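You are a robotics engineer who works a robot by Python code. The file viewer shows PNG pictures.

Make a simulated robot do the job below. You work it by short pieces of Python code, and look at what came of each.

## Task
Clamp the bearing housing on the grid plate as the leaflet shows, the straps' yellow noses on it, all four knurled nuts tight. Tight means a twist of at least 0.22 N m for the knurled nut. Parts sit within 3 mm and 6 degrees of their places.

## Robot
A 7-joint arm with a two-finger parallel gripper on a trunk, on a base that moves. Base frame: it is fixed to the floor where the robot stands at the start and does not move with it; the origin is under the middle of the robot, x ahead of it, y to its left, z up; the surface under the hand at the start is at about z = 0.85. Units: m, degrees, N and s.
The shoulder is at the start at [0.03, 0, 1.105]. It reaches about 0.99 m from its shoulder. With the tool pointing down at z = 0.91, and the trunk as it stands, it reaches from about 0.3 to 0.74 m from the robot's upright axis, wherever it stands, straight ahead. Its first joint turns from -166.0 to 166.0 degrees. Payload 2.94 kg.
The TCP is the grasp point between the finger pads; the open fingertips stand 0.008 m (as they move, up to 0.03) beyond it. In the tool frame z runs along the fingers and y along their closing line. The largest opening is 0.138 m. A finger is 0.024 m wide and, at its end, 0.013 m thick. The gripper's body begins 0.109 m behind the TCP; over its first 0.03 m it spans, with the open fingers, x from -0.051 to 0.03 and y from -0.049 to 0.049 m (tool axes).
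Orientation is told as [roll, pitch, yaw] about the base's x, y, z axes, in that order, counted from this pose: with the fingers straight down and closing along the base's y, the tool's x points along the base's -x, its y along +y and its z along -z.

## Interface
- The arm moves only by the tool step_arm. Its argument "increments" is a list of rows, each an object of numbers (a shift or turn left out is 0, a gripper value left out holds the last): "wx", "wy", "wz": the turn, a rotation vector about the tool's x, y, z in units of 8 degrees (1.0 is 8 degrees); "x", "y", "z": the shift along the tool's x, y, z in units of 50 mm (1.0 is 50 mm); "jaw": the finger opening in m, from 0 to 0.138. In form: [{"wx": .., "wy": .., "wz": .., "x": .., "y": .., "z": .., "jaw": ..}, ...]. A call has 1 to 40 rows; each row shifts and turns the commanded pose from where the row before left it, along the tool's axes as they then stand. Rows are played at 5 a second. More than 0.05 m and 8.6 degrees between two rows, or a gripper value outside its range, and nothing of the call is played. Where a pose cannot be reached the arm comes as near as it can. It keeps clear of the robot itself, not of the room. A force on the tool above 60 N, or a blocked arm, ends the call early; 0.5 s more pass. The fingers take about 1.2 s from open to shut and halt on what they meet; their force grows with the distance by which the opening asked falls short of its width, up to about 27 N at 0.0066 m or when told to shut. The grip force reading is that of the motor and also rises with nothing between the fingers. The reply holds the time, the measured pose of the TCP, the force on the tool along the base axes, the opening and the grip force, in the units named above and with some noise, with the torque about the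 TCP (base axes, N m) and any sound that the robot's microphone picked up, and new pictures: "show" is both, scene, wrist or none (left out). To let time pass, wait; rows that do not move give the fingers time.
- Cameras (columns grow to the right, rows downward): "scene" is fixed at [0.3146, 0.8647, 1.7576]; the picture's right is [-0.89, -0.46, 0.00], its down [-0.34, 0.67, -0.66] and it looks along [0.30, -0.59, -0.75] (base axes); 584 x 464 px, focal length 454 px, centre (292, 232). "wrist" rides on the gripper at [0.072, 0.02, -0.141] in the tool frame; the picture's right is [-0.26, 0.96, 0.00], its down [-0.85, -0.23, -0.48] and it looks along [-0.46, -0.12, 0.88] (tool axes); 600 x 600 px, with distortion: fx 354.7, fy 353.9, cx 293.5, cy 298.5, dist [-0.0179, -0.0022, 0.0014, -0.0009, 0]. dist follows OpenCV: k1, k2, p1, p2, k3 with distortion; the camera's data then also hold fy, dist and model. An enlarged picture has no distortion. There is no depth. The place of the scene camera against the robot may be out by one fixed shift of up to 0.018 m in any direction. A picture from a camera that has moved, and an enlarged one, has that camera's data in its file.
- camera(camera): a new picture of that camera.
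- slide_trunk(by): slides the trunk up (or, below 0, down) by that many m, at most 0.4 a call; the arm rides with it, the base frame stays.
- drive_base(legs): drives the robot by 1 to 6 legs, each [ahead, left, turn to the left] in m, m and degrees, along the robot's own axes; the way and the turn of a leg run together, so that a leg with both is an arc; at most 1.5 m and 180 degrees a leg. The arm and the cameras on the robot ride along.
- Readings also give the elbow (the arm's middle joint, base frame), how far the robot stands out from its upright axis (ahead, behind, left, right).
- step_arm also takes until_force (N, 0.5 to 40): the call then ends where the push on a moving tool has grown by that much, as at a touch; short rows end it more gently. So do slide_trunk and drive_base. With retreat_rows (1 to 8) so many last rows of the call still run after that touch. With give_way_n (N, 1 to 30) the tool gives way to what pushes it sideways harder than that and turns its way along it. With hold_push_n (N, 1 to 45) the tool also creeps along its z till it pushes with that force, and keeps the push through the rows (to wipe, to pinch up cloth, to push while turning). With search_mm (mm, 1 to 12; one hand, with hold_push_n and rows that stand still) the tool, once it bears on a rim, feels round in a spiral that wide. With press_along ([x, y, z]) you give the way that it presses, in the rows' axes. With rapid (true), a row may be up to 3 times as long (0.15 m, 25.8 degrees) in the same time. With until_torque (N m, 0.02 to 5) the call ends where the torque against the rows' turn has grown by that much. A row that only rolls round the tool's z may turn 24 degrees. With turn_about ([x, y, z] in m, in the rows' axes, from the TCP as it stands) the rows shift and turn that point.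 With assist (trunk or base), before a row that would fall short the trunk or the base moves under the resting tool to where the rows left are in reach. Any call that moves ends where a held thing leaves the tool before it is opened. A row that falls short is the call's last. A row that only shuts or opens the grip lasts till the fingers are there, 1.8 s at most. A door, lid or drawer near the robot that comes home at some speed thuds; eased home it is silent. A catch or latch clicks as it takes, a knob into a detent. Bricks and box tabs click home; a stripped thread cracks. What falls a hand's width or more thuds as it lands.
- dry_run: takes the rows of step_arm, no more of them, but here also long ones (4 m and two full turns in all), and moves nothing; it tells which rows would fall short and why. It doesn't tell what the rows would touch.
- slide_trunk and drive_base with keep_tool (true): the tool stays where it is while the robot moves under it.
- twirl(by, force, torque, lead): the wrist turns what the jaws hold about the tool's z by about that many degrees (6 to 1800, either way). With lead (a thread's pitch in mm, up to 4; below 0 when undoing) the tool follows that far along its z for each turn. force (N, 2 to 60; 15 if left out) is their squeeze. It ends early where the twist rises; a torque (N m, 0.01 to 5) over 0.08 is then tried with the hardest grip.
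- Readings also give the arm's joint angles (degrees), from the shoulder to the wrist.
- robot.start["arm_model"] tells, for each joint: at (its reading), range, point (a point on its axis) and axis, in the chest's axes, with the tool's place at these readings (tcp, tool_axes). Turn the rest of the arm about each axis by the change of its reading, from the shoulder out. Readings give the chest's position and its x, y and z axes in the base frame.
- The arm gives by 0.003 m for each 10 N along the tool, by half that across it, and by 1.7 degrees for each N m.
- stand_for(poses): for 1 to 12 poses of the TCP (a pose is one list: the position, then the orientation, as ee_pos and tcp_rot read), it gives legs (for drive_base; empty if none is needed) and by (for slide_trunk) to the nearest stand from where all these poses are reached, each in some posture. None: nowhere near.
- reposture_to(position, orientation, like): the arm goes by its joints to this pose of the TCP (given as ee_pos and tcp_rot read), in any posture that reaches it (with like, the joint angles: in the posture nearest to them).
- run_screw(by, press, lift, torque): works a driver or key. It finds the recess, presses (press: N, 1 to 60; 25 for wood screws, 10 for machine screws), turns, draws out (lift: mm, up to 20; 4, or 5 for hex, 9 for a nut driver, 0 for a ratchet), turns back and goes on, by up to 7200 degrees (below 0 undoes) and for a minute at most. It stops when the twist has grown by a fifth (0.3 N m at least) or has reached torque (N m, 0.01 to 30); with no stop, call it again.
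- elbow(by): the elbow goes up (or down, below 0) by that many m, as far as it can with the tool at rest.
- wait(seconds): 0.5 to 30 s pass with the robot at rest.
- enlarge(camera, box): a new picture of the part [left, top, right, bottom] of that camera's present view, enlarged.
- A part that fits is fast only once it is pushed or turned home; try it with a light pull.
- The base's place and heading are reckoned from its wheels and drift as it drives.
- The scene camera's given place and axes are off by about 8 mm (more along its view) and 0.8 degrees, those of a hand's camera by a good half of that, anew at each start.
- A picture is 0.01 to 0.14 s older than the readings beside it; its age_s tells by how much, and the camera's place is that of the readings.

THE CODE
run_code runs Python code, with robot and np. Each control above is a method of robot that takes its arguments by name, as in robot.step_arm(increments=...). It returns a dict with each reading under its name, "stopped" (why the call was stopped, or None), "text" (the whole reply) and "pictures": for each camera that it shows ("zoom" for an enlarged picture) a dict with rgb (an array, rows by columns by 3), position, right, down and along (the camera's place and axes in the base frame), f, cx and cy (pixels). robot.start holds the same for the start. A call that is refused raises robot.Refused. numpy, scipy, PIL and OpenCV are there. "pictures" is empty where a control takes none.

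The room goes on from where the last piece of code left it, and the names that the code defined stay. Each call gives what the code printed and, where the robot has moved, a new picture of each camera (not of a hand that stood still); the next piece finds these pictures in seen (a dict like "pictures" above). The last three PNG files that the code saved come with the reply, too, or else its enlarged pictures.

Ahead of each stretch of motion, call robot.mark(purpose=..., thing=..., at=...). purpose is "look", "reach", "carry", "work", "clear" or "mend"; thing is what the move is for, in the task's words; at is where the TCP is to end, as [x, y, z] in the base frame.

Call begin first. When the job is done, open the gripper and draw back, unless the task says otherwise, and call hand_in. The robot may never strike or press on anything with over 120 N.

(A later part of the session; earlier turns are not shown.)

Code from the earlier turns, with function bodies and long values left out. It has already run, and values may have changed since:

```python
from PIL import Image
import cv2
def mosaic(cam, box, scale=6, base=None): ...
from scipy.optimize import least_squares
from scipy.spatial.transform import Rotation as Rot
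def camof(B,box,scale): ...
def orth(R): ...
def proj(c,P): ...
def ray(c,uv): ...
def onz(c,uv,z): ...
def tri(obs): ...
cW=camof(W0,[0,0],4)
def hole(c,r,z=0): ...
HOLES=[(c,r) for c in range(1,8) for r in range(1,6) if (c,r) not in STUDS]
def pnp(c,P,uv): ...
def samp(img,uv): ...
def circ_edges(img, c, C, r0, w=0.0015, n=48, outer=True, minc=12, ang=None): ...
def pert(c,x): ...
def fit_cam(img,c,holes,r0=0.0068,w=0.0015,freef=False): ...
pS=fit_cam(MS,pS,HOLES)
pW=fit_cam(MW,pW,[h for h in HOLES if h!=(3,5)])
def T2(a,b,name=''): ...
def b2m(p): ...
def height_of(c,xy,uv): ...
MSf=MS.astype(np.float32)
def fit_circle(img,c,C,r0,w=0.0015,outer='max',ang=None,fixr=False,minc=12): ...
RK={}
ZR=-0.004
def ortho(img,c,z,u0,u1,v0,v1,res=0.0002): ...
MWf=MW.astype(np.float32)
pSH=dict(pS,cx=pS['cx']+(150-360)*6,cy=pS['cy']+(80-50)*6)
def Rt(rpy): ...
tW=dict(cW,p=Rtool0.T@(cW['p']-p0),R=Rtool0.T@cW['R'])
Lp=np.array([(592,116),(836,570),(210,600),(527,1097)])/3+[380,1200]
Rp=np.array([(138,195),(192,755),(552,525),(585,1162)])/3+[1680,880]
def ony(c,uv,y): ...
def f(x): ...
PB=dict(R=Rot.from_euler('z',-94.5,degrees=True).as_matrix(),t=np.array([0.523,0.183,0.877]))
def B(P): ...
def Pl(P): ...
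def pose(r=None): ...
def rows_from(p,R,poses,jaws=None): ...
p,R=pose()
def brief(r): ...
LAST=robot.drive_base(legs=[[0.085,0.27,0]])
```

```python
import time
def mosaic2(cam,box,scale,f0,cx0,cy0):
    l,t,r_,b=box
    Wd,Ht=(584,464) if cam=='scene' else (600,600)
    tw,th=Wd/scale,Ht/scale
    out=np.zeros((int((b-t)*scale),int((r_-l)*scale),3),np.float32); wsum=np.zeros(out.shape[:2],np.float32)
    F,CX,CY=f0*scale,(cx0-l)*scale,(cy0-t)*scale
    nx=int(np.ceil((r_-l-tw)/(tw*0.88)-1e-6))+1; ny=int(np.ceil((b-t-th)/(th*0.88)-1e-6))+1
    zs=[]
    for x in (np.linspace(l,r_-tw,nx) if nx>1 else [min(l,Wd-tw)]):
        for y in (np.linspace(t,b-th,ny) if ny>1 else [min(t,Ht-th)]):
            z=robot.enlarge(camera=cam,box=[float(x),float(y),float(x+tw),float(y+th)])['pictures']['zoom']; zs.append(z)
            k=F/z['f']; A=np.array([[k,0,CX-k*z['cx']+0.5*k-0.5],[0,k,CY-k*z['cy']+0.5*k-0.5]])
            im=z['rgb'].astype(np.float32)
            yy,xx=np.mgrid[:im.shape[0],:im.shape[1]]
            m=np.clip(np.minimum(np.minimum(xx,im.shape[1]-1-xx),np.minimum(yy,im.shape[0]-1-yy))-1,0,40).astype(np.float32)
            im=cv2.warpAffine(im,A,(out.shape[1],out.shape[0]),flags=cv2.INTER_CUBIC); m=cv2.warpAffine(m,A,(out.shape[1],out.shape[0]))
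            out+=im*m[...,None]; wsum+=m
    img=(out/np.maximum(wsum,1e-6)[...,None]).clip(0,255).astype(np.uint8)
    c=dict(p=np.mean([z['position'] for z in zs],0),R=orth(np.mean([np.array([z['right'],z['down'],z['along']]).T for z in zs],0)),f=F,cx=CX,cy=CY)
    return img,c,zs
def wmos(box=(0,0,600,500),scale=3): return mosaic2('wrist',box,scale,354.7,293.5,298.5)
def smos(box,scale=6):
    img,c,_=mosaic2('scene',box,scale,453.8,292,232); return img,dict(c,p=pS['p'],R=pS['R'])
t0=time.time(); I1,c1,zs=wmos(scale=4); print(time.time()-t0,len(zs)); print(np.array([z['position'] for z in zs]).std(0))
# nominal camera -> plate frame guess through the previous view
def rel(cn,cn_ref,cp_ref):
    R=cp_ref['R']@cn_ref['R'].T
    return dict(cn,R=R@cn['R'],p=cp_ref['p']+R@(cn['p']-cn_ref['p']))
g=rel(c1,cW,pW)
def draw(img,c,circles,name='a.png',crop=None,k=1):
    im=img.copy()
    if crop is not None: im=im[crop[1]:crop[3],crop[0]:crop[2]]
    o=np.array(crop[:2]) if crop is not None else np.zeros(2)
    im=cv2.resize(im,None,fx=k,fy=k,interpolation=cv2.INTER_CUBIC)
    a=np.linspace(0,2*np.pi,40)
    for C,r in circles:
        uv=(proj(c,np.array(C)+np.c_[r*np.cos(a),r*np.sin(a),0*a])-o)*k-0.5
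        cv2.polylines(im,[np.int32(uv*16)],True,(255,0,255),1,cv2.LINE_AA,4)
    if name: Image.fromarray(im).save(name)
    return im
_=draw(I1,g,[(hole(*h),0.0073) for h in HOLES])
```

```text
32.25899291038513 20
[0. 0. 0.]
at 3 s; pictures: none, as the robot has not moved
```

```python
def blob_init(img,c,holes,rad=0.012):
    P=[];uv=[]
    for h in holes:
        C=hole(*h); o=ortho(img,c,0,C[0]-rad,C[0]+rad,C[1]-rad,C[1]+rad,0.0002).astype(np.float32).mean(2)
        if o.min()<1: continue
        m=(o<0.72*np.median(np.r_[o[0],o[-1],o[:,0],o[:,-1]])).astype(np.uint8)
        cs,_=cv2.findContours(m,cv2.RETR_EXTERNAL,cv2.CHAIN_APPROX_NONE)
        if not cs: continue
        k=max(cs,key=lambda k:cv2.contourArea(cv2.convexHull(k))); (x,y),r=cv2.minEnclosingCircle(k)
        if 0.006<r*0.0002<0.0082:
            P.append(C); uv.append(proj(c,[C[0]-rad+x*0.0002,C[1]+rad-y*0.0002,0]))
    return np.array(P),np.array(uv)
def coarse(img,c,holes,rad=0.016):
    P,uv=blob_init(img,c,holes,rad)
    s=least_squares(lambda x:np.r_[((proj(pert(c,x),P)-uv)/c['f']*1e3).ravel(),x[:3]/0.005,x[3:]/0.01],np.zeros(6),loss='soft_l1',x_scale=1e-3)
    print('coarse n',len(P),np.median(abs(s.fun)),s.x*1e3)
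    return pert(c,s.x)
g1=coarse(I1,g,HOLES); q1=fit_cam(I1,g1,HOLES)
VIEWS=[dict(cn=cW,cp=pW,r=robot.start,stand=0),dict(cn=c1,cp=q1,r=LAST,stand=1)]
for v in VIEWS:
    c0,cp=v['cn'],v['cp']; R=c0['R']@cp['R'].T; t=c0['p']-R@cp['p']; print(t,Rot.from_matrix(R).as_euler('xyz',degrees=True))
    p,Rr=pose(v['r']); print('  cam in tool',Rr.T@(c0['p']-p),np.degrees(Rot.from_matrix((Rr.T@c0['R'])@tW['R'].T).as_rotvec()))
I1f=I1.astype(np.float32)
for k,h,r0 in (('r1',.014,.014),('r2',.014,.014),('r4',.014,.014),('g1',.034,.0125),('g2',.034,.0125)):
    C=np.r_[np.round(RK[k][:2]/0.005)*0.005,ZR+h]
    a,b=fit_circle(I1f,q1,C,r0-0.0005),fit_circle(MSf,pS,C,r0-0.0005)
    print(k,a[0]*1e3,b[0]*1e3,tri([(q1,proj(q1,a[0])),(pS,proj(pS,b[0]))])[0]*1e3)
Image.fromarray(I1).save('a.png')
```

```text
coarse n 24 0.061638947498901274 [ 3.5764 -3.8443  0.1459  0.5925 -0.1943  1.2738]
n 1488 r 0.007330972778600246 med res mm 0.038816124975334015 f 1418.8
[0.5289 0.1785 0.8751] [  0.2398  -0.0779 -94.4643]
  cam in tool [ 0.0724  0.017  -0.1391] [0. 0. 0.]
[0.5325 0.1819 0.875 ] [  0.1655  -0.0765 -94.5386]
  cam in tool [ 0.0735  0.0194 -0.1399] [0.0006 0.0387 0.074 ]
r1 [-315.1592   10.0669   10.    ] [-314.8192   10.1808   10.    ] [-315.0063   10.0314   10.4758]
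r2 [-365.2861  -39.9946   10.    ] [-364.8356  -39.8565   10.    ] [-365.0336  -39.9898   10.5754]
r4 [-415.4151   10.0937   10.    ] [-414.8484   10.2213   10.    ] [-415.0423   10.0252   10.6833]
g1 [-265.1314   10.0602   30.    ] [-264.7029   10.2202   30.    ] [-264.9919   10.0148   30.6278]
g2 [-315.2242  -40.0264   30.    ] [-314.7303  -39.8566   30.    ] [-314.9989  -40.0163   30.6549]
at 3 s; pictures: none, as the robot has not moved
```

```python
for i in range(3):
    r=robot.camera(camera='wrist'); print(list(r.keys()) if i==0 else '', r.get('ee_pos'), r['pictures']['wrist']['position'])
p,R=pose()
for i in range(3):
    r=robot.dry_run(increments=[dict(x=0)]); print(list(r.keys()) if i==0 else '',r.get('ee_pos'))
print(LAST['pictures'].keys(), seen['wrist']['position'], c1['p'])
```

```text
['stopped', 'text', 'taken', 'pictures'] None [0.5217 0.349  1.3548]
 None [0.5217 0.349  1.3548]
 None [0.5217 0.349  1.3548]
['stopped', 'text', 'every row is in reach', 'pictures'] None
 None
 None
dict_keys(['scene']) [0.5217 0.349  1.3548] [0.5217 0.349  1.3548]
at 3 s; pictures: scene, wrist
```

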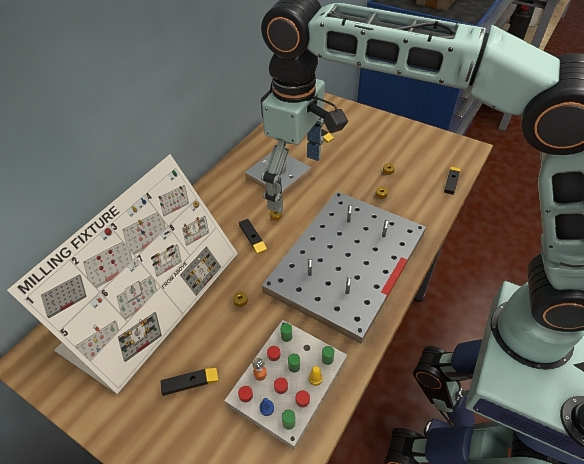

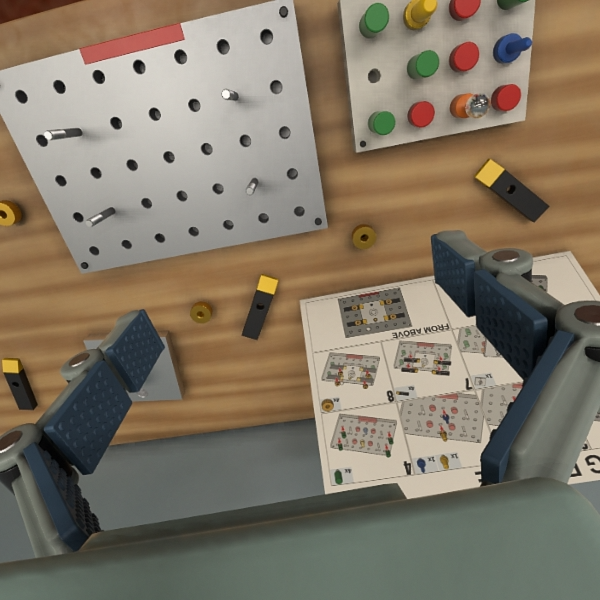

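```python
TN=dict(p=np.array([0.0723,0.0188,-0.140]),R=tW['R'])   # nominal mount
def toolpose(cn):
    R=orth(np.array([cn['right'],cn['down'],cn['along']]).T) if 'right' in cn else cn['R']
    p=np.array(cn['position']) if 'position' in cn else cn['p']
    Rr=R@TN['R'].T
    return p-Rr@TN['p'],Rr
def f(x):
    c=pert(dict(tW,p=TN['p']),x); w,zt,zb,g,w2=x[6:11]
    P=np.array([[w,0.069,zt],[-w,0.069,zt],[w2,0.069+g,zb],[-w2,0.069+g,zb]])
    out=[(proj(c,P*[1,-1,1])-Lp).ravel()/1.5,(proj(c,P)-Rp).ravel()/1.5,x[:3]/0.004,x[3:6]/np.radians(0.4),[(zt-0.008)/0.001,(w-w2)/0.0005]]
    for v in VIEWS:
        p,R=toolpose(v['cn']); Rb=R@c['R']@v['cp']['R'].T
        out.append(Rb[:2,2]/np.radians(0.05))
    # scene view of the -y pad
    Rpt=pW['R']@c['R'].T; ppt=pW['p']-Rpt@c['p']
    out.append((proj(pSH,(P*[1,-1,1])@Rpt.T+ppt)*2.5-np.array([(707,735),(546,697),(750,515),(586,480)])).ravel()/5)
    return np.concatenate(out)
s=least_squares(f,np.r_[np.zeros(6),0.0115,0.008,-0.02,0,0.0115],x_scale=1e-3); print(s.x[:3]*1e3,np.degrees(s.x[3:6]),s.x[6:]*1e3); print(s.fun)
print(np.sqrt(np.diag(np.linalg.inv(s.jac.T@s.jac)))*1e3)
TC=pert(dict(tW,p=TN['p']),s.x)
for v in VIEWS:
    p,R=toolpose(v['cn']); Rb=R@TC['R']@v['cp']['R'].T; tb=p+R@TC['p']-Rb@v['cp']['p']; print(tb,Rot.from_matrix(Rb).as_euler('xyz',degrees=True))
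```

```text
[ 3.0393  5.1938 -1.2893] [-0.1044  0.1983  0.3948] [ 11.6789   8.0806 -23.8208   1.3032  11.5347]
[-0.751   0.0802  0.6098 -0.0824 -0.5508 -0.1489 -0.4332 -0.4096  0.1762 -0.3717  0.3261 -0.8861 -0.0125  0.4378  0.1004  0.8785  0.7598  1.2985 -0.3223
 -0.2609  0.4958  0.9871  0.0806  0.2883 -0.6869 -0.1426  0.787  -0.2979 -1.0363 -0.6768 -0.3523 -0.7771 -1.5079  1.949  -0.6528  1.4735]
[0.1483 0.161  0.9873 0.6051 0.6118 0.9634 0.0953 0.9702 0.9914 0.1407 0.0837]
[0.5249 0.1839 0.8762] [  0.0336   0.01   -94.859 ]
[0.5267 0.1879 0.876 ] [ -0.0405   0.0115 -94.9334]
at 3 s; pictures: none, as the robot has not moved
```

```python
def setPB(v):
    p,R=toolpose(v['cn']); Rb=R@TC['R']@v['cp']['R'].T; yaw=np.arctan2(Rb[1,0],Rb[0,0])
    PB['R']=Rot.from_euler('z',yaw).as_matrix(); PB['t']=p+R@TC['p']-Rb@v['cp']['p']; PB['yaw']=np.degrees(yaw)
setPB(VIEWS[-1])
def now():
    return toolpose(robot.camera(camera='wrist')['pictures']['wrist'])
def smooth_path(pts,rad):
    pts=[np.array(p,float) for p in pts]; out=[pts[0]]
    for i in range(1,len(pts)-1):
        a,b,c=pts[i-1],pts[i],pts[i+1]; la,lc=np.linalg.norm(a-b),np.linalg.norm(c-b)
        r=rad[i-1] if hasattr(rad,'__len__') else rad
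        ra,rc=(r if hasattr(r,'__len__') else (r,r))
        A=b+(a-b)/la*min(ra,la*(0.5 if i>1 else 1)); C=b+(c-b)/lc*min(rc,lc*(0.5 if i<len(pts)-2 else 1))
        for t in np.linspace(0,1,20): out.append((1-t)**2*A+2*t*(1-t)*b+t*t*C)
    out.append(pts[-1]); out=np.array(out)
    s=np.r_[0,np.cumsum(np.linalg.norm(np.diff(out,axis=0),axis=1))]
    S=np.linspace(0,s[-1],600)
    return S,np.stack([np.interp(S,s,out[:,k]) for k in range(3)],1)
def plan(p,R,pts,Rend,rad=0.04,vmax=0.21,acc=0.4,v0=0.02,v1=0.015,turn=(0,1),jaw=None,jawspan=(0,1),jaw0=None,nmin=1):
    S,P=smooth_path([p]+list(pts),rad); L=S[-1]
    v=np.minimum(vmax,np.minimum(np.sqrt(v0**2+2*acc*S),np.sqrt(v1**2+2*acc*(L-S))))
    T=np.r_[0,np.cumsum(np.diff(S)/(0.5*(v[1:]+v[:-1])))]
    rv=Rot.from_matrix(R.T@Rend).as_rotvec(); ang=np.degrees(np.linalg.norm(rv))
    n=max(nmin,int(np.ceil(T[-1]/0.2)),int(np.ceil(ang*1.25/8.3/(turn[1]-turn[0]))))
    poses=[];jaws=[]
    def ease(x):
        x=np.clip(x,0,1); k=0.2
        return (x*x/(2*k) if x<k else (x-k/2 if x<1-k else 1-k-(1-x)**2/(2*k)))/(1-k)
    for i in range(1,n+1):
        s=np.interp(T[-1]*i/n,T,S); q=np.array([np.interp(s,S,P[:,k]) for k in range(3)])
        e=ease((i/n-turn[0])/(turn[1]-turn[0]))
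        poses.append((q,R@Rot.from_rotvec(rv*e).as_matrix()))
        jaws.append(jaw if (jaw is not None and i/n>=jawspan[0]) else None)
    return poses,jaws
def go(pts,Rend,start=None,hold=0,step={},dry=False,**kw):
    global LAST,CMD
    p,R=start or now()
    poses,jaws=plan(p,R,pts,Rend,**kw)
    poses+= [poses[-1]]*hold; jaws+=[None]*hold
    rows=rows_from(p,R,poses,jaws)
    if dry: print(len(rows),robot.dry_run(increments=rows)['text']); return poses
    LAST=robot.step_arm(increments=rows,**step); CMD=poses[-1]
    brief(LAST); q,Q=now()
    print('  rows',len(rows),'err mm',np.round((q-CMD[0])*1e3,2),'deg',np.round(np.degrees(Rot.from_matrix(Q@CMD[1].T).as_rotvec()),2),'plate',np.round(Pl(q)*1e3,1))
    return LAST
RACK={k:np.r_[np.round(v[:2]/0.005)*0.005,ZR] for k,v in RK.items()}
YD=PB['yaw']+45; RD=Rt([0,0,YD])
tgt=B(RACK['r1']+[0,0,0.10]); print(tgt)
robot.mark(purpose='reach',thing='red rest pad',at=B(RACK['r1']+[0,0,0.03]).tolist())
go([tgt+[0,0,0.07],tgt],RD,rad=0.06,jaw=0.040,jawspan=(0.2,1))
```

```text
[0.5637 0.5009 0.972 ]
{'stopped': None, 'clock': 5.6, 'ee_pos': [0.565, 0.5008, 0.9748], 'tcp_rot': [-0.2, -0.2, -49.6], 'wrist_force': [-0.5, -0.3, 0.6], 'torque': [0.01, 0.03, -0.01], 'finger_gap': 0.0396, 'gripper_force': 0.1} ['joint angles: [-33.1, 27.0, -7.6, 97.0, 3.9, 56.5, 73.8]', "joints allow a turn about the tool's z of: [140.0, -290.0]"]
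  rows 10 err mm [1.11 0.03 1.5 ] deg [-0.33  0.07  0.21] plate [-315.1   11.1   97.5]
at 6 s; pictures: scene, wrist
```

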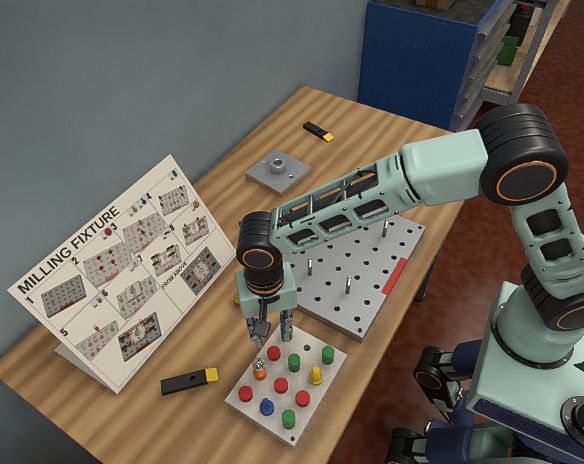

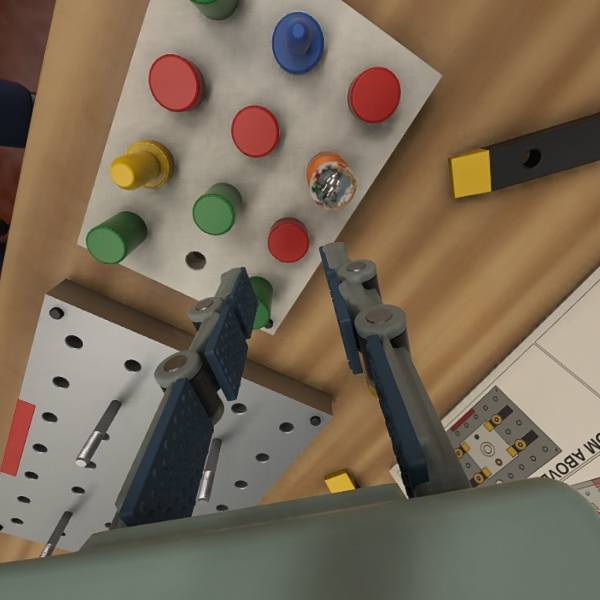

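```python
def predict(cn):
    p,R=toolpose(cn); return dict(cn,p=Pl(p+R@TC['p']),R=PB['R'].T@R@TC['R'])
def tool_in_plate(cp):
    R=cp['R']@TC['R'].T; return cp['p']-R@TC['p'],R
def fit_feats(img,c,feats,w0=0.002,prior=(0.002,0.005),verbose=True):
    # feats: (centre, radius, outer)
    img=img.astype(np.float32); c0=c; x=np.zeros(6)
    for w in (w0,0.001,0.0006):
        E=[];Cs=[];Rs=[];ids=[]
        for i,(C,r,o) in enumerate(feats):
            e=circ_edges(img,c,np.array(C),r,w,outer=o)
            if len(e)<10: continue
            E.append(e);Cs.append(np.tile(C,(len(e),1)));Rs+= [r]*len(e); ids+=[i]*len(e)
        E=np.vstack(E);Cs=np.vstack(Cs);Rs=np.array(Rs);ids=np.array(ids)
        def res(x): return (np.linalg.norm(onz(pert(c0,x),E,Cs[:,2])-Cs,axis=1)-Rs)*1e3
        s=least_squares(lambda x:np.r_[res(x),x[:3]/prior[0]*0.1,x[3:]/prior[1]*0.1],x,loss='cauchy',f_scale=0.3 if w==w0 else 0.08,x_scale=1e-3); x=s.x; c=pert(c0,x)
    rs=res(x)
    if verbose: print('fit n',len(E),'inl',int((abs(rs)<0.15).sum()),'feats',int(sum(np.sum(abs(rs[ids==i])<0.15)>20 for i in set(ids))),'med',round(np.median(abs(rs)),3),'dx',np.round(x[:3]*1e3,2),np.round(np.degrees(x[3:]),2))
    return c
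HF=lambda hs=HOLES:[(hole(*h),0.00733,True) for h in hs]
I2,c2,_=wmos((0,0,480,560),3)
RF=[(RACK[k]+[0,0,0.0145],0.014,True) for k in ('r1','r2','r3','r4')]+[(RACK[k]+[0,0,0.0345],0.0125,True) for k in ('g2','g3')]+[(np.array([-.265,-.04,ZR]),0.0073,True)]
q2=fit_feats(I2,predict(c2),HF()+RF)
p,R=tool_in_plate(q2); print(p*1e3,Pl(toolpose(c2)[0])*1e3, np.degrees(Rot.from_matrix(R@(PB['R'].T@toolpose(c2)[1]).T).as_rotvec()))
_=draw(I2,q2,[f[:2] for f in HF()+RF])
Iz,cz,_=wmos((200,220,380,400),6); Image.fromarray(Iz).save('b.png')
Is,cs_=smos((225,290,322,367)); Image.fromarray(Is).resize((1164,924),Image.BICUBIC).save('c.png')
```

```text
fit n 1149 inl 840 feats 21 med 0.076 dx [-1.14 -0.95 -1.21] [-0.02  0.02 -0.07]
[-316.2667   10.016    96.2501] [-315.1266   11.1001   97.4961] [-0.0163  0.0206 -0.0749]
at 6 s; pictures: a.png, b.png, c.png
```

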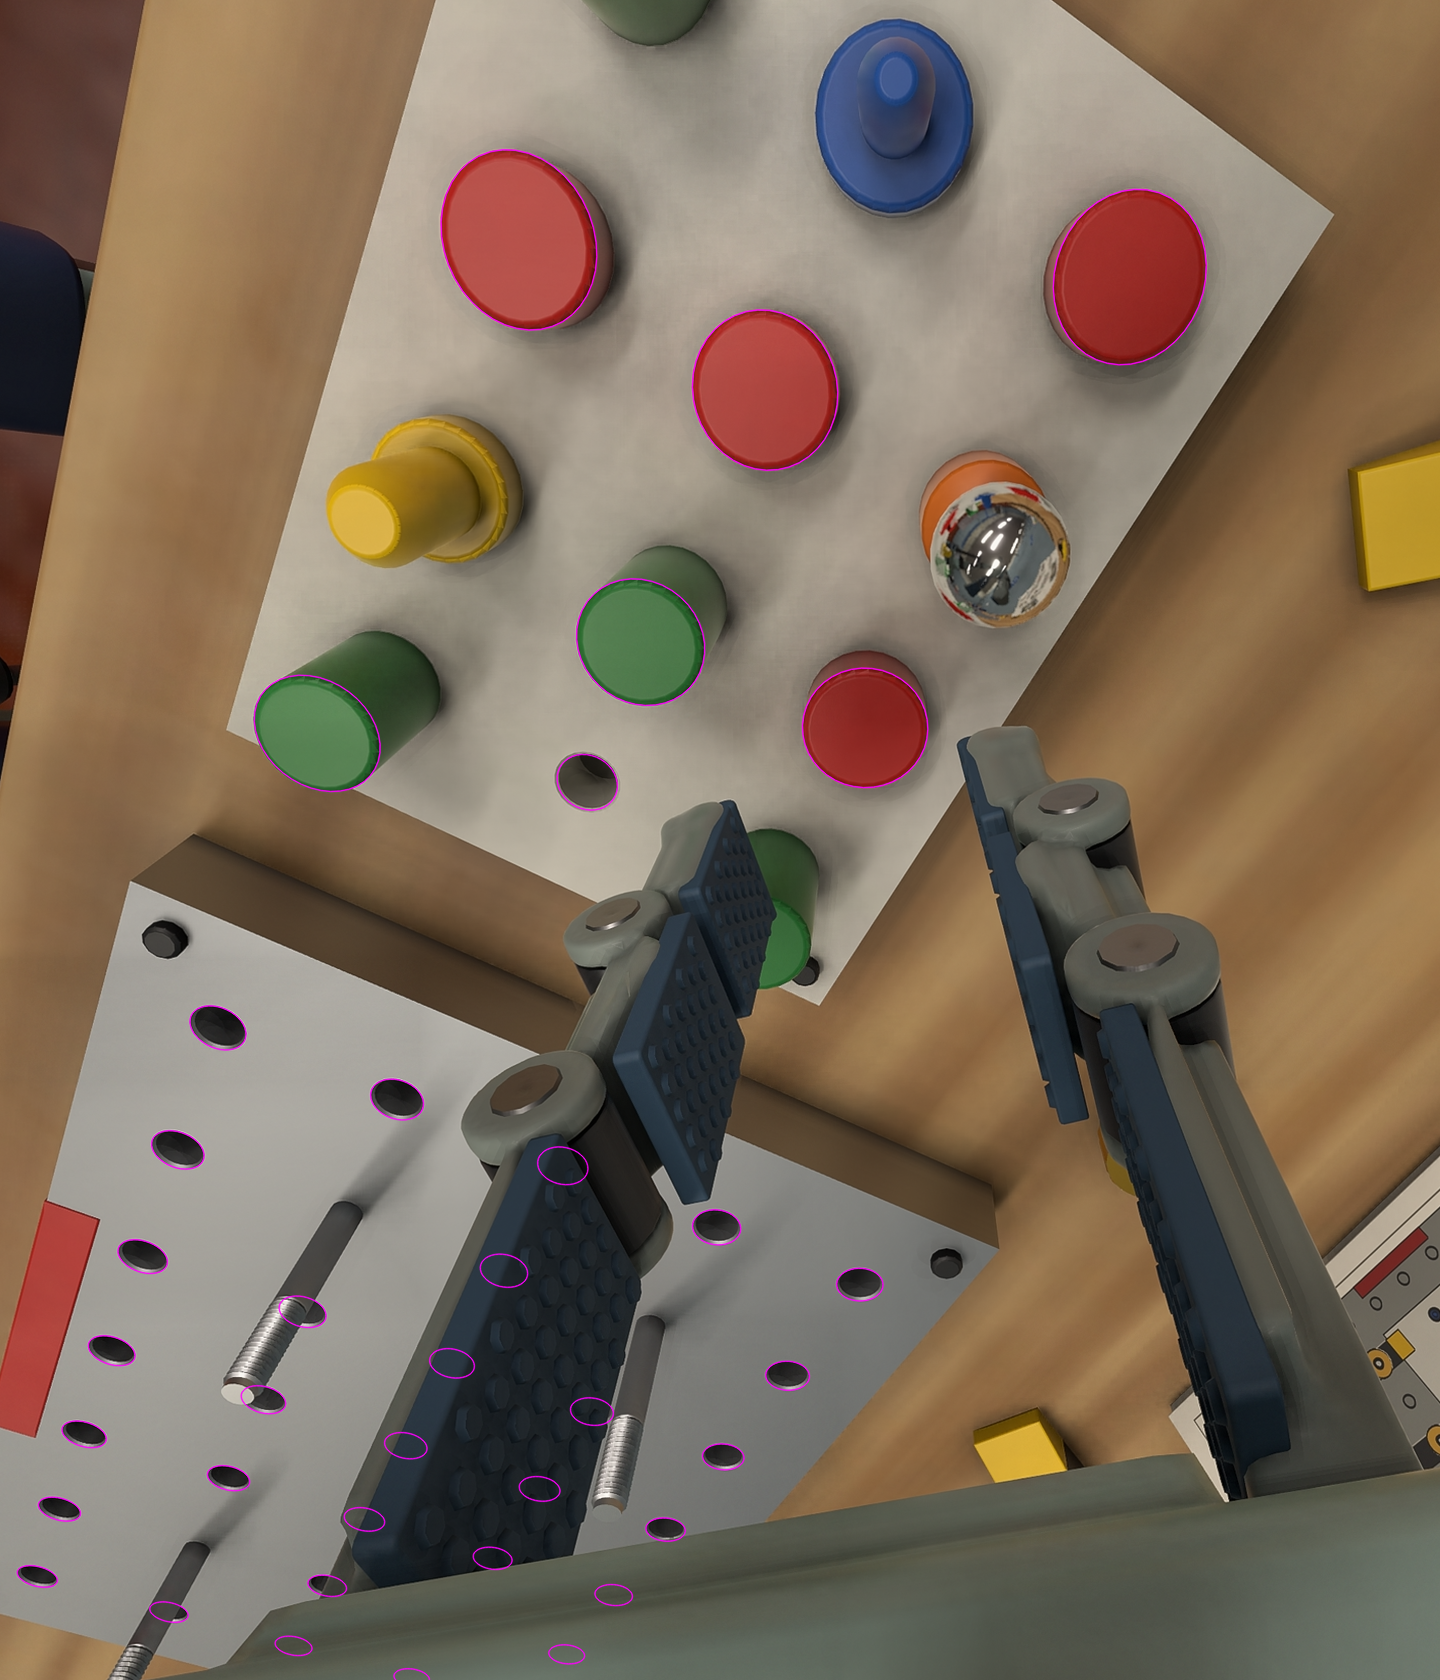

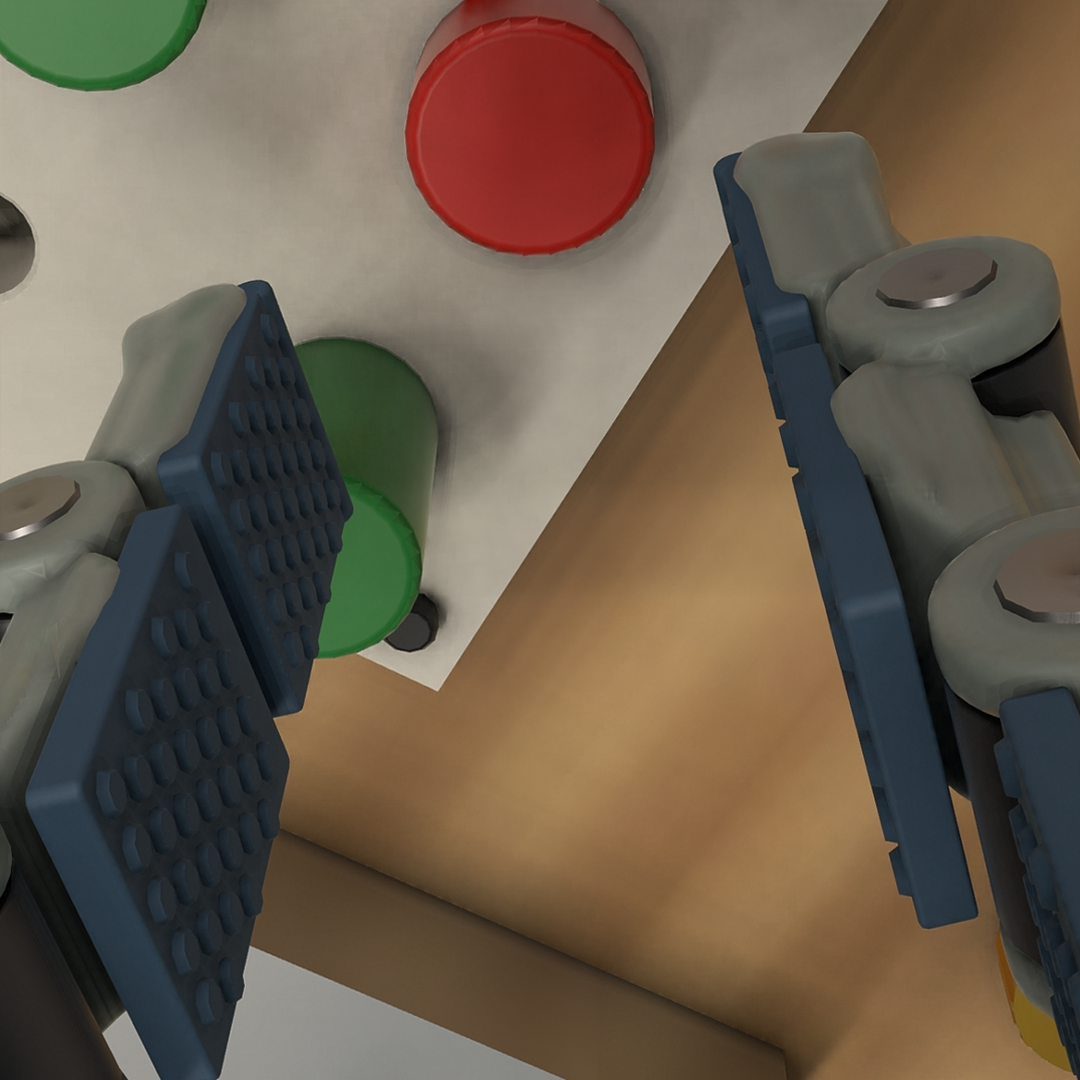

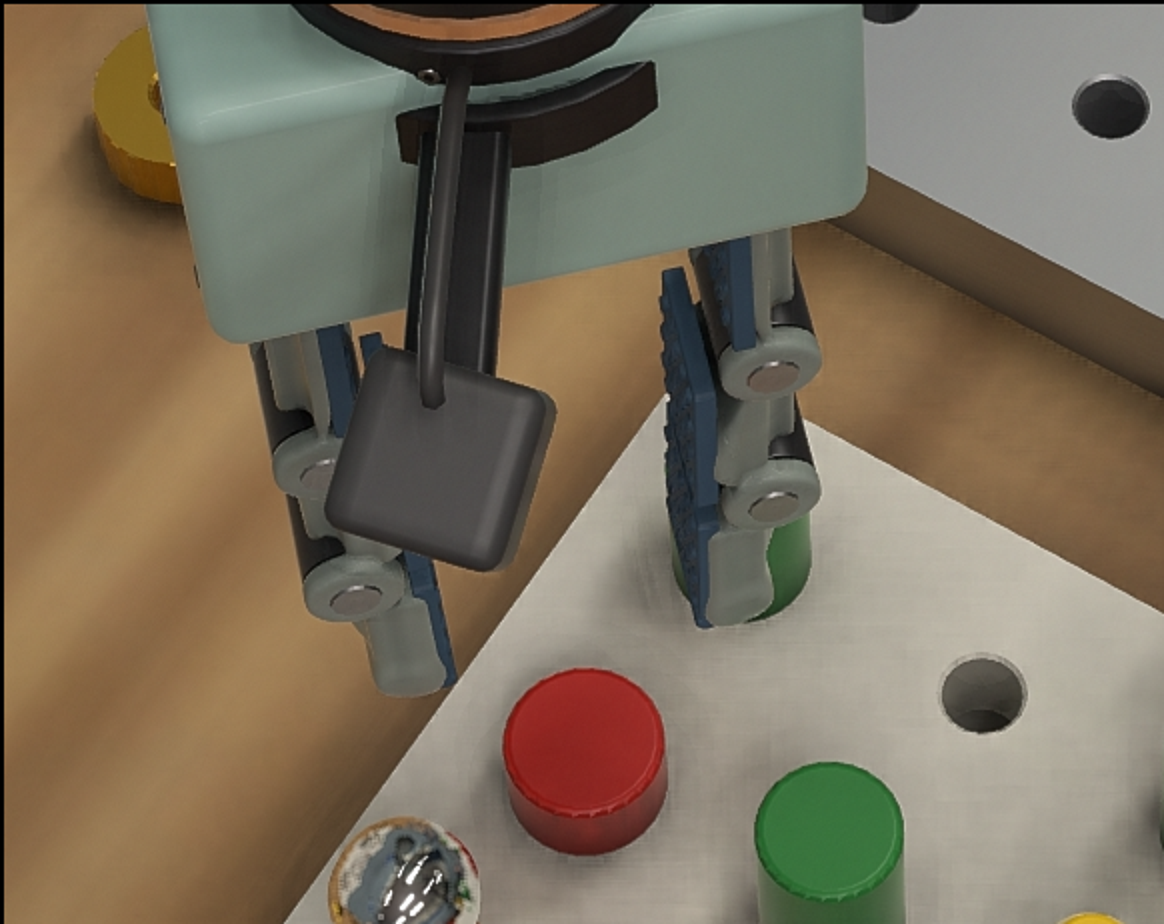

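```python
VIEWS.append(dict(cn=c2,cp=q2,r=LAST,stand=1))
tz=dict(cz,p=TC['p'],R=TC['R'])
def onx(c,uv,x):
    d=ray(c,uv); t=(x-c['p'][0])/d[...,0]; return c['p']+d*t[...,None]
pts=np.array([(270,284),(353,512),(200,462),(301,710),(714,162)])
print(ony(tz,pts[:4],-0.0198)*1e3)
print(onx(tz,pts[[0,2,4]],0.0116)*1e3, onx(tz,pts[[1,3]],-0.0116)*1e3)
p,R=tool_in_plate(q2); qz=dict(cz,p=q2['p'],R=q2['R'])
for a,b in (((270,284),(697,624)),((714,162),(457,682)),((937,277),(356,598))):
    P,e=tri([(qz,a),(cs_,np.array(b)/2)]); print(R.T@(P-p)*1e3,e)
```

```text
[[ 11.7253 -19.8     29.181 ]
 [-11.467  -19.8     28.5484]
 [ 13.6452 -19.8     -7.2386]
 [ -8.5618 -19.8     -7.1916]]
[[ 11.6    -19.8863  29.5169]
 [ 11.6    -21.2518  -2.7946]
 [ 11.6     19.912   30.8278]] [[-11.6    -19.8671  28.8087]
 [-11.6    -21.3858  -2.3357]]
[ 11.4856 -19.9742  29.5571] [np.float64(0.00011492716098816387), np.float64(0.00011492716098810649)]
[12.0231 19.9587 29.6848] [np.float64(1.9534834732261803e-05), np.float64(1.95348347322152e-05)]
[13.8955 33.5457 -8.1708] [np.float64(0.00014666531219555725), np.float64(0.0001466653121954618)]
at 6 s; pictures: none, as the robot has not moved
```

```python
def vis_start(cp):
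    p,R=tool_in_plate(cp); return B(p),PB['R']@R
def jaw(w,n=1,**kw):
    global LAST
    LAST=robot.step_arm(increments=[dict(jaw=w)]+[dict(x=0)]*(n-1),**kw); brief(LAST); return LAST
go([B(RACK['r1']+[0,0,0.032])],RD,start=vis_start(q2),vmax=0.12)
_=jaw(0.0)
```

```text
{'stopped': None, 'clock': 6.7, 'ee_pos': [0.5651, 0.4994, 0.9052], 'tcp_rot': [0.3, 0.2, -50.3], 'wrist_force': [-0.7, -1.2, 2.2], 'torque': [-0.07, 0.09, -0.05], 'finger_gap': 0.0396, 'gripper_force': 0.3} ['joint angles: [-32.0, 32.6, -6.9, 100.8, 5.5, 46.8, 72.6]', "joints allow a turn about the tool's z of: [140.0, -290.0]"]
  rows 4 err mm [ 0.95 -1.65  0.8 ] deg [ 0.32 -0.04 -0.24] plate [-313.4   11.1   28.8]
{'stopped': None, 'clock': 7.5, 'ee_pos': [0.5652, 0.4993, 0.9053], 'tcp_rot': [0.3, 0.2, -50.3], 'wrist_force': [0.4, -0.4, 0.2], 'torque': [-0.02, 0.01, 0.04], 'finger_gap': 0.028, 'gripper_force': 27.5} ['mean force: [-0.06, -0.18, 0.45]', 'joint angles: [-32.1, 32.6, -6.9, 100.8, 5.4, 46.8, 72.6]', "joints allow a turn about the tool's z of: [140.0, -290.0]"]
at 8 s; pictures: scene, wrist
```

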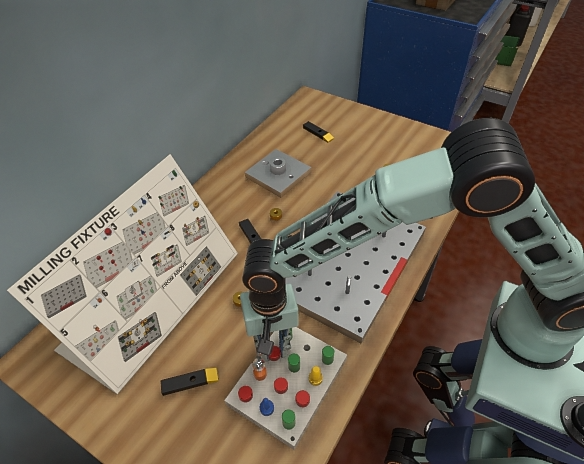

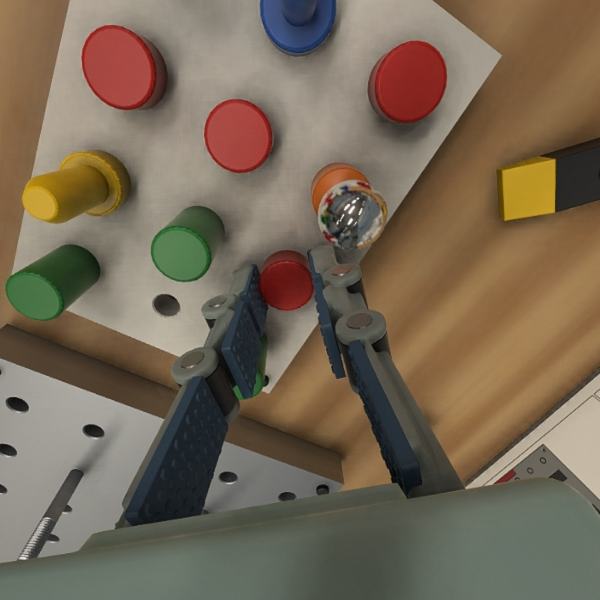

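```python
INRACK=set(RACK)
def rack_feats(skip=()):
    F=[(np.array([-.265,-.04,ZR]),0.0073,True)]
    for k in RACK:
        if k in skip: continue
        if k not in INRACK: F.append((RACK[k].copy(),0.0073,True))
        elif k[0]=='r': F.append((RACK[k]+[0,0,0.0145],0.014,True))
        elif k[0]=='g': F.append((RACK[k]+[0,0,0.0345],0.0125,True))
    return F
FILLED={}
def plate_feats():
    F=HF([h for h in HOLES if h not in FILLED])
    for h,k in FILLED.items():
        if k[0]=='r': F.append((hole(*h,0.0145),0.014,True))
        elif k[0]=='g': F.append((hole(*h,0.0345),0.0125,True))
    return F
def look(feats=None,box=(0,0,560,560),scale=2.2,stand=None,show=None):
    I,c,_=wmos(box,scale)
    feats=feats if feats is not None else plate_feats()+rack_feats()
    q=fit_feats(I,predict(c),feats,w0=0.0025)
    p,R=tool_in_plate(q); print('tool in plate',np.round(p*1e3,2),'tilt',np.round(np.degrees(R[:2,2]),2))
    VIEWS.append(dict(cn=c,cp=q,r=LAST,stand=VIEWS[-1]['stand'] if stand is None else stand))
    if show: draw(I,q,[f[:2] for f in feats if (np.array(f[0])-q['p'])@q['R'][:,2]>0.05],show)
    return I,q
I3,q3=look(plate_feats()+rack_feats(['r1']))
def held_circle(zt,r,box=(240,230,340,330),xy=(0,0),w=0.002,show='b.png',outer=True):
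    Iz,cz,_=wmos(box,6); F=np.diag([1.,-1,-1])
    tz=dict(cz,p=F@TC['p'],R=F@TC['R'])
    C,rr,res,n=fit_circle(Iz.astype(np.float32),tz,F@np.array([*xy,zt]),r,w,outer=outer)
    if show: draw(Iz,tz,[(C,rr)],show,k=1.5)
    print('held centre (tool)',np.round(F@C*1e3,2),'r',round(rr*1e3,2),round(res,3),n)
    return F@C,rr
p,R=tool_in_plate(q3); off=R.T@(RACK['r1']+[0,0,0.0145]-p); print(off*1e3)
hc=held_circle(off[2],0.014)
```

```text
fit n 606 inl 392 feats 8 med 0.084 dx [-0.87 -0.6  -1.05] [-0.   -0.   -0.11]
tool in plate [-314.11   10.55   27.77] tilt [-0.3   0.01]
[ 0.9613  0.1661 17.271 ]
held centre (tool) [ 0.88 -0.23 17.27] r 14.09 0.068 48
at 8 s; pictures: b.png
```

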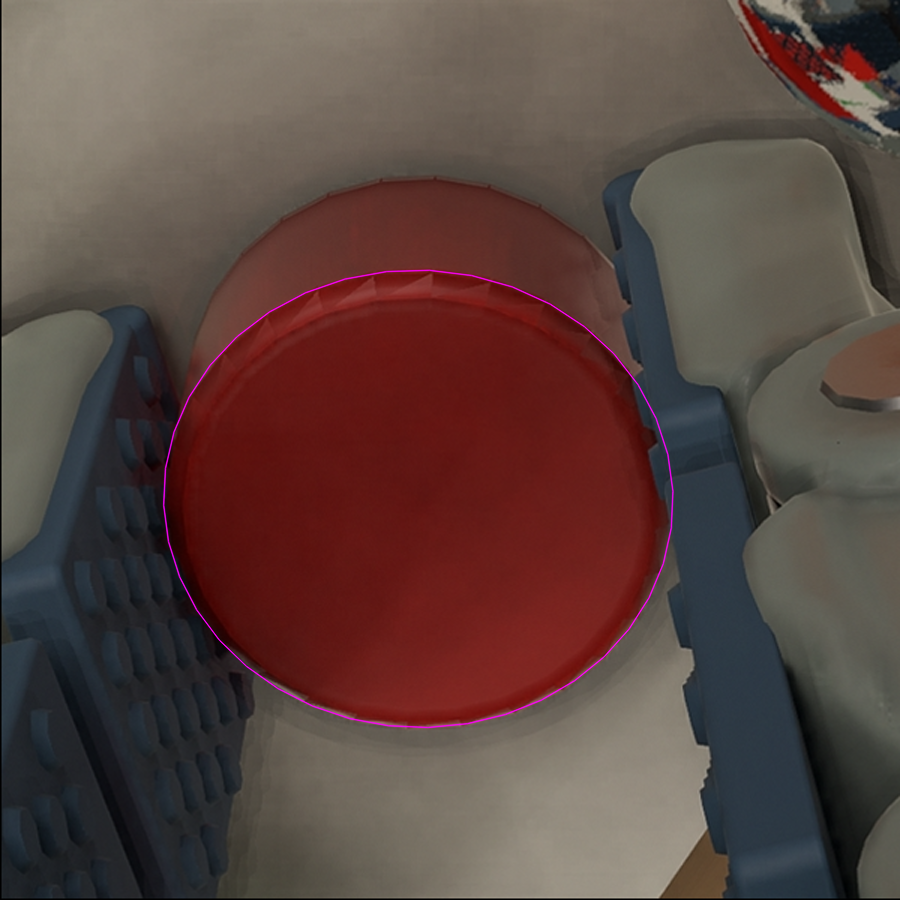

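```python
# chain of commanded poses
ps_,Rs_=vis_start(q2); Rrel=Rs_.T@RD; drel=Rs_.T@(B(RACK['r1']+[0,0,0.032])-ps_)
CH=(tgt+RD@drel,RD@Rrel)
setPB(VIEWS[-1]); print(PB['t'],PB['yaw'])
BIAS=now()[0]-CH[0]; print('bias',BIAS*1e3)
LOG=[]
def mv(pts,Rend,hold=0,step={},dry=False,plate=True,**kw):
    # pts in plate frame; BIAS = true pose minus commanded pose
    global LAST,CH
    P=[(B(q) if plate else np.array(q))-BIAS for q in pts]
    poses,jaws=plan(*CH,P,Rend,**kw)
    poses+=[poses[-1]]*hold; jaws+=[None]*hold
    rows=rows_from(*CH,poses,jaws)
    if dry: print(len(rows),robot.dry_run(increments=rows)['text']); return poses
    LAST=robot.step_arm(increments=rows,**step); brief(LAST); q,Q=now()
    if LAST['stopped']: print('STOPPED',LAST['text']); CH=(q-BIAS,Q)
    else: CH=poses[-1]
    e=np.degrees(Rot.from_matrix(Q@CH[1].T).as_rotvec()); LOG.append((q,q-CH[0],e))
    print('  rows',len(rows),'meas-cmd mm',np.round((q-CH[0])*1e3,2),'deg',np.round(e,2),'plate',np.round(Pl(q)*1e3,1))
    return LAST
def here(): return Pl(CH[0]+BIAS)
def over(C,off,R):
    # TCP (plate frame) that puts the tool-frame point off at C
    return np.array(C)-PB['R'].T@R@np.array(off)
OFF=np.array([0.00088,-0.00023,0.01727+0.0145])   # underside of the pad's body, tool frame
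dest=over(hole(5,4),OFF,RD); print(dest)
robot.mark(purpose='carry',thing='red rest pad',at=B(dest).tolist())
h=here(); ZC=0.135
mv([[h[0],h[1],ZC],[dest[0],dest[1],ZC],dest+[0,0,0.028]],RD,rad=[(0.05,0.06),(0.04,0.04)],hold=1)
```

```text
[0.5279 0.187  0.877 ] -94.82291086273229
bias [ 1.1749 -0.8893  1.0749]
[0.0505 0.0508 0.0318]
{'stopped': None, 'clock': 11.0, 'ee_pos': [0.5738, 0.1341, 0.9359], 'tcp_rot': [-0.2, -0.2, -49.8], 'wrist_force': [-0.5, 0.2, -1.3], 'torque': [0.02, -0.03, -0.02], 'finger_gap': 0.028, 'gripper_force': 26.7} ['joint angles: [3.3, 27.4, -16.9, 104.5, 9.9, 49.5, 24.9]', "joints allow a turn about the tool's z of: [190.0, -250.0]"]
  rows 16 meas-cmd mm [ 2.55  0.43 -0.22] deg [-0.19  0.13  0.05] plate [49.  52.  58.5]
at 11 s; pictures: scene, wrist
```

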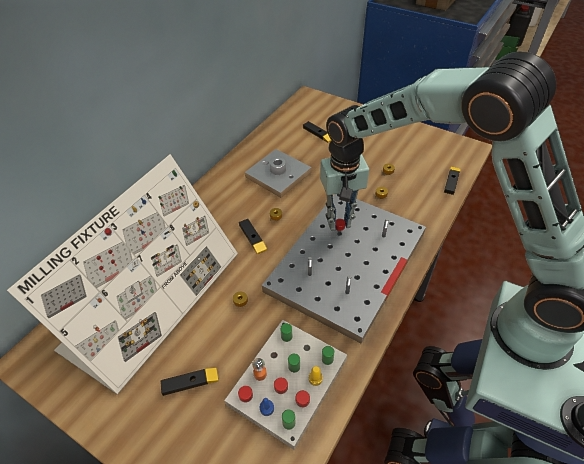

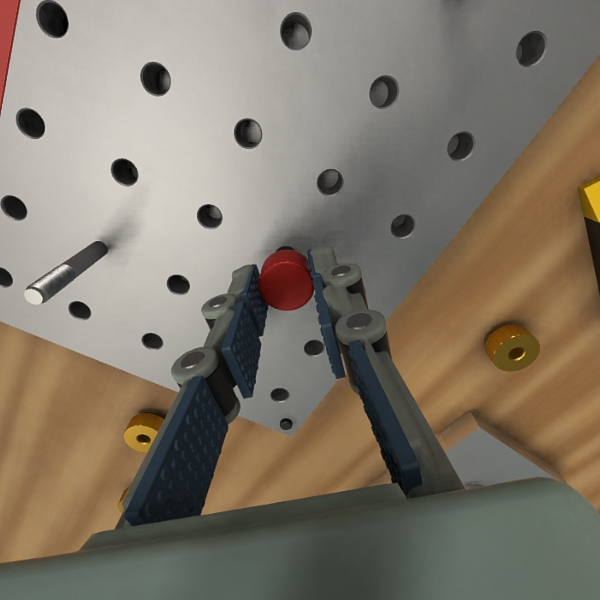

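```python
INRACK.discard('r1')
I4,q4=look(plate_feats(),box=(0,0,560,420),show='a.png')
hc=held_circle(0.01727,0.014)
p,R=tool_in_plate(q4); print('pad underside at',(p+R@(hc[0]+[0,0,0.0145]))*1e3)
uv=proj(dict(pS,f=453.8,cx=292,cy=232),p+R@OFF); print(uv)
Is,cs_=smos((uv[0]-40,uv[1]-40,uv[0]+40,uv[1]+37))
C=p+R@OFF
_=draw(Is,cs_,[(C,0.014),(C-[0,0,0.016],0.006),(hole(5,4),0.0073)],'c.png',k=2.5)
```

```text
fit n 911 inl 815 feats 18 med 0.037 dx [ 0.34 -1.01  0.96] [0.03 0.08 0.12]
tool in plate [49.1  51.27 59.35] tilt [ 0.12 -0.08]
held centre (tool) [ 0.88 -0.25 17.27] r 14.09 0.074 48
pad underside at [48.7213 50.4238 27.5801]
[339.7434 226.5859]
at 11 s; pictures: a.png, b.png, c.png
```

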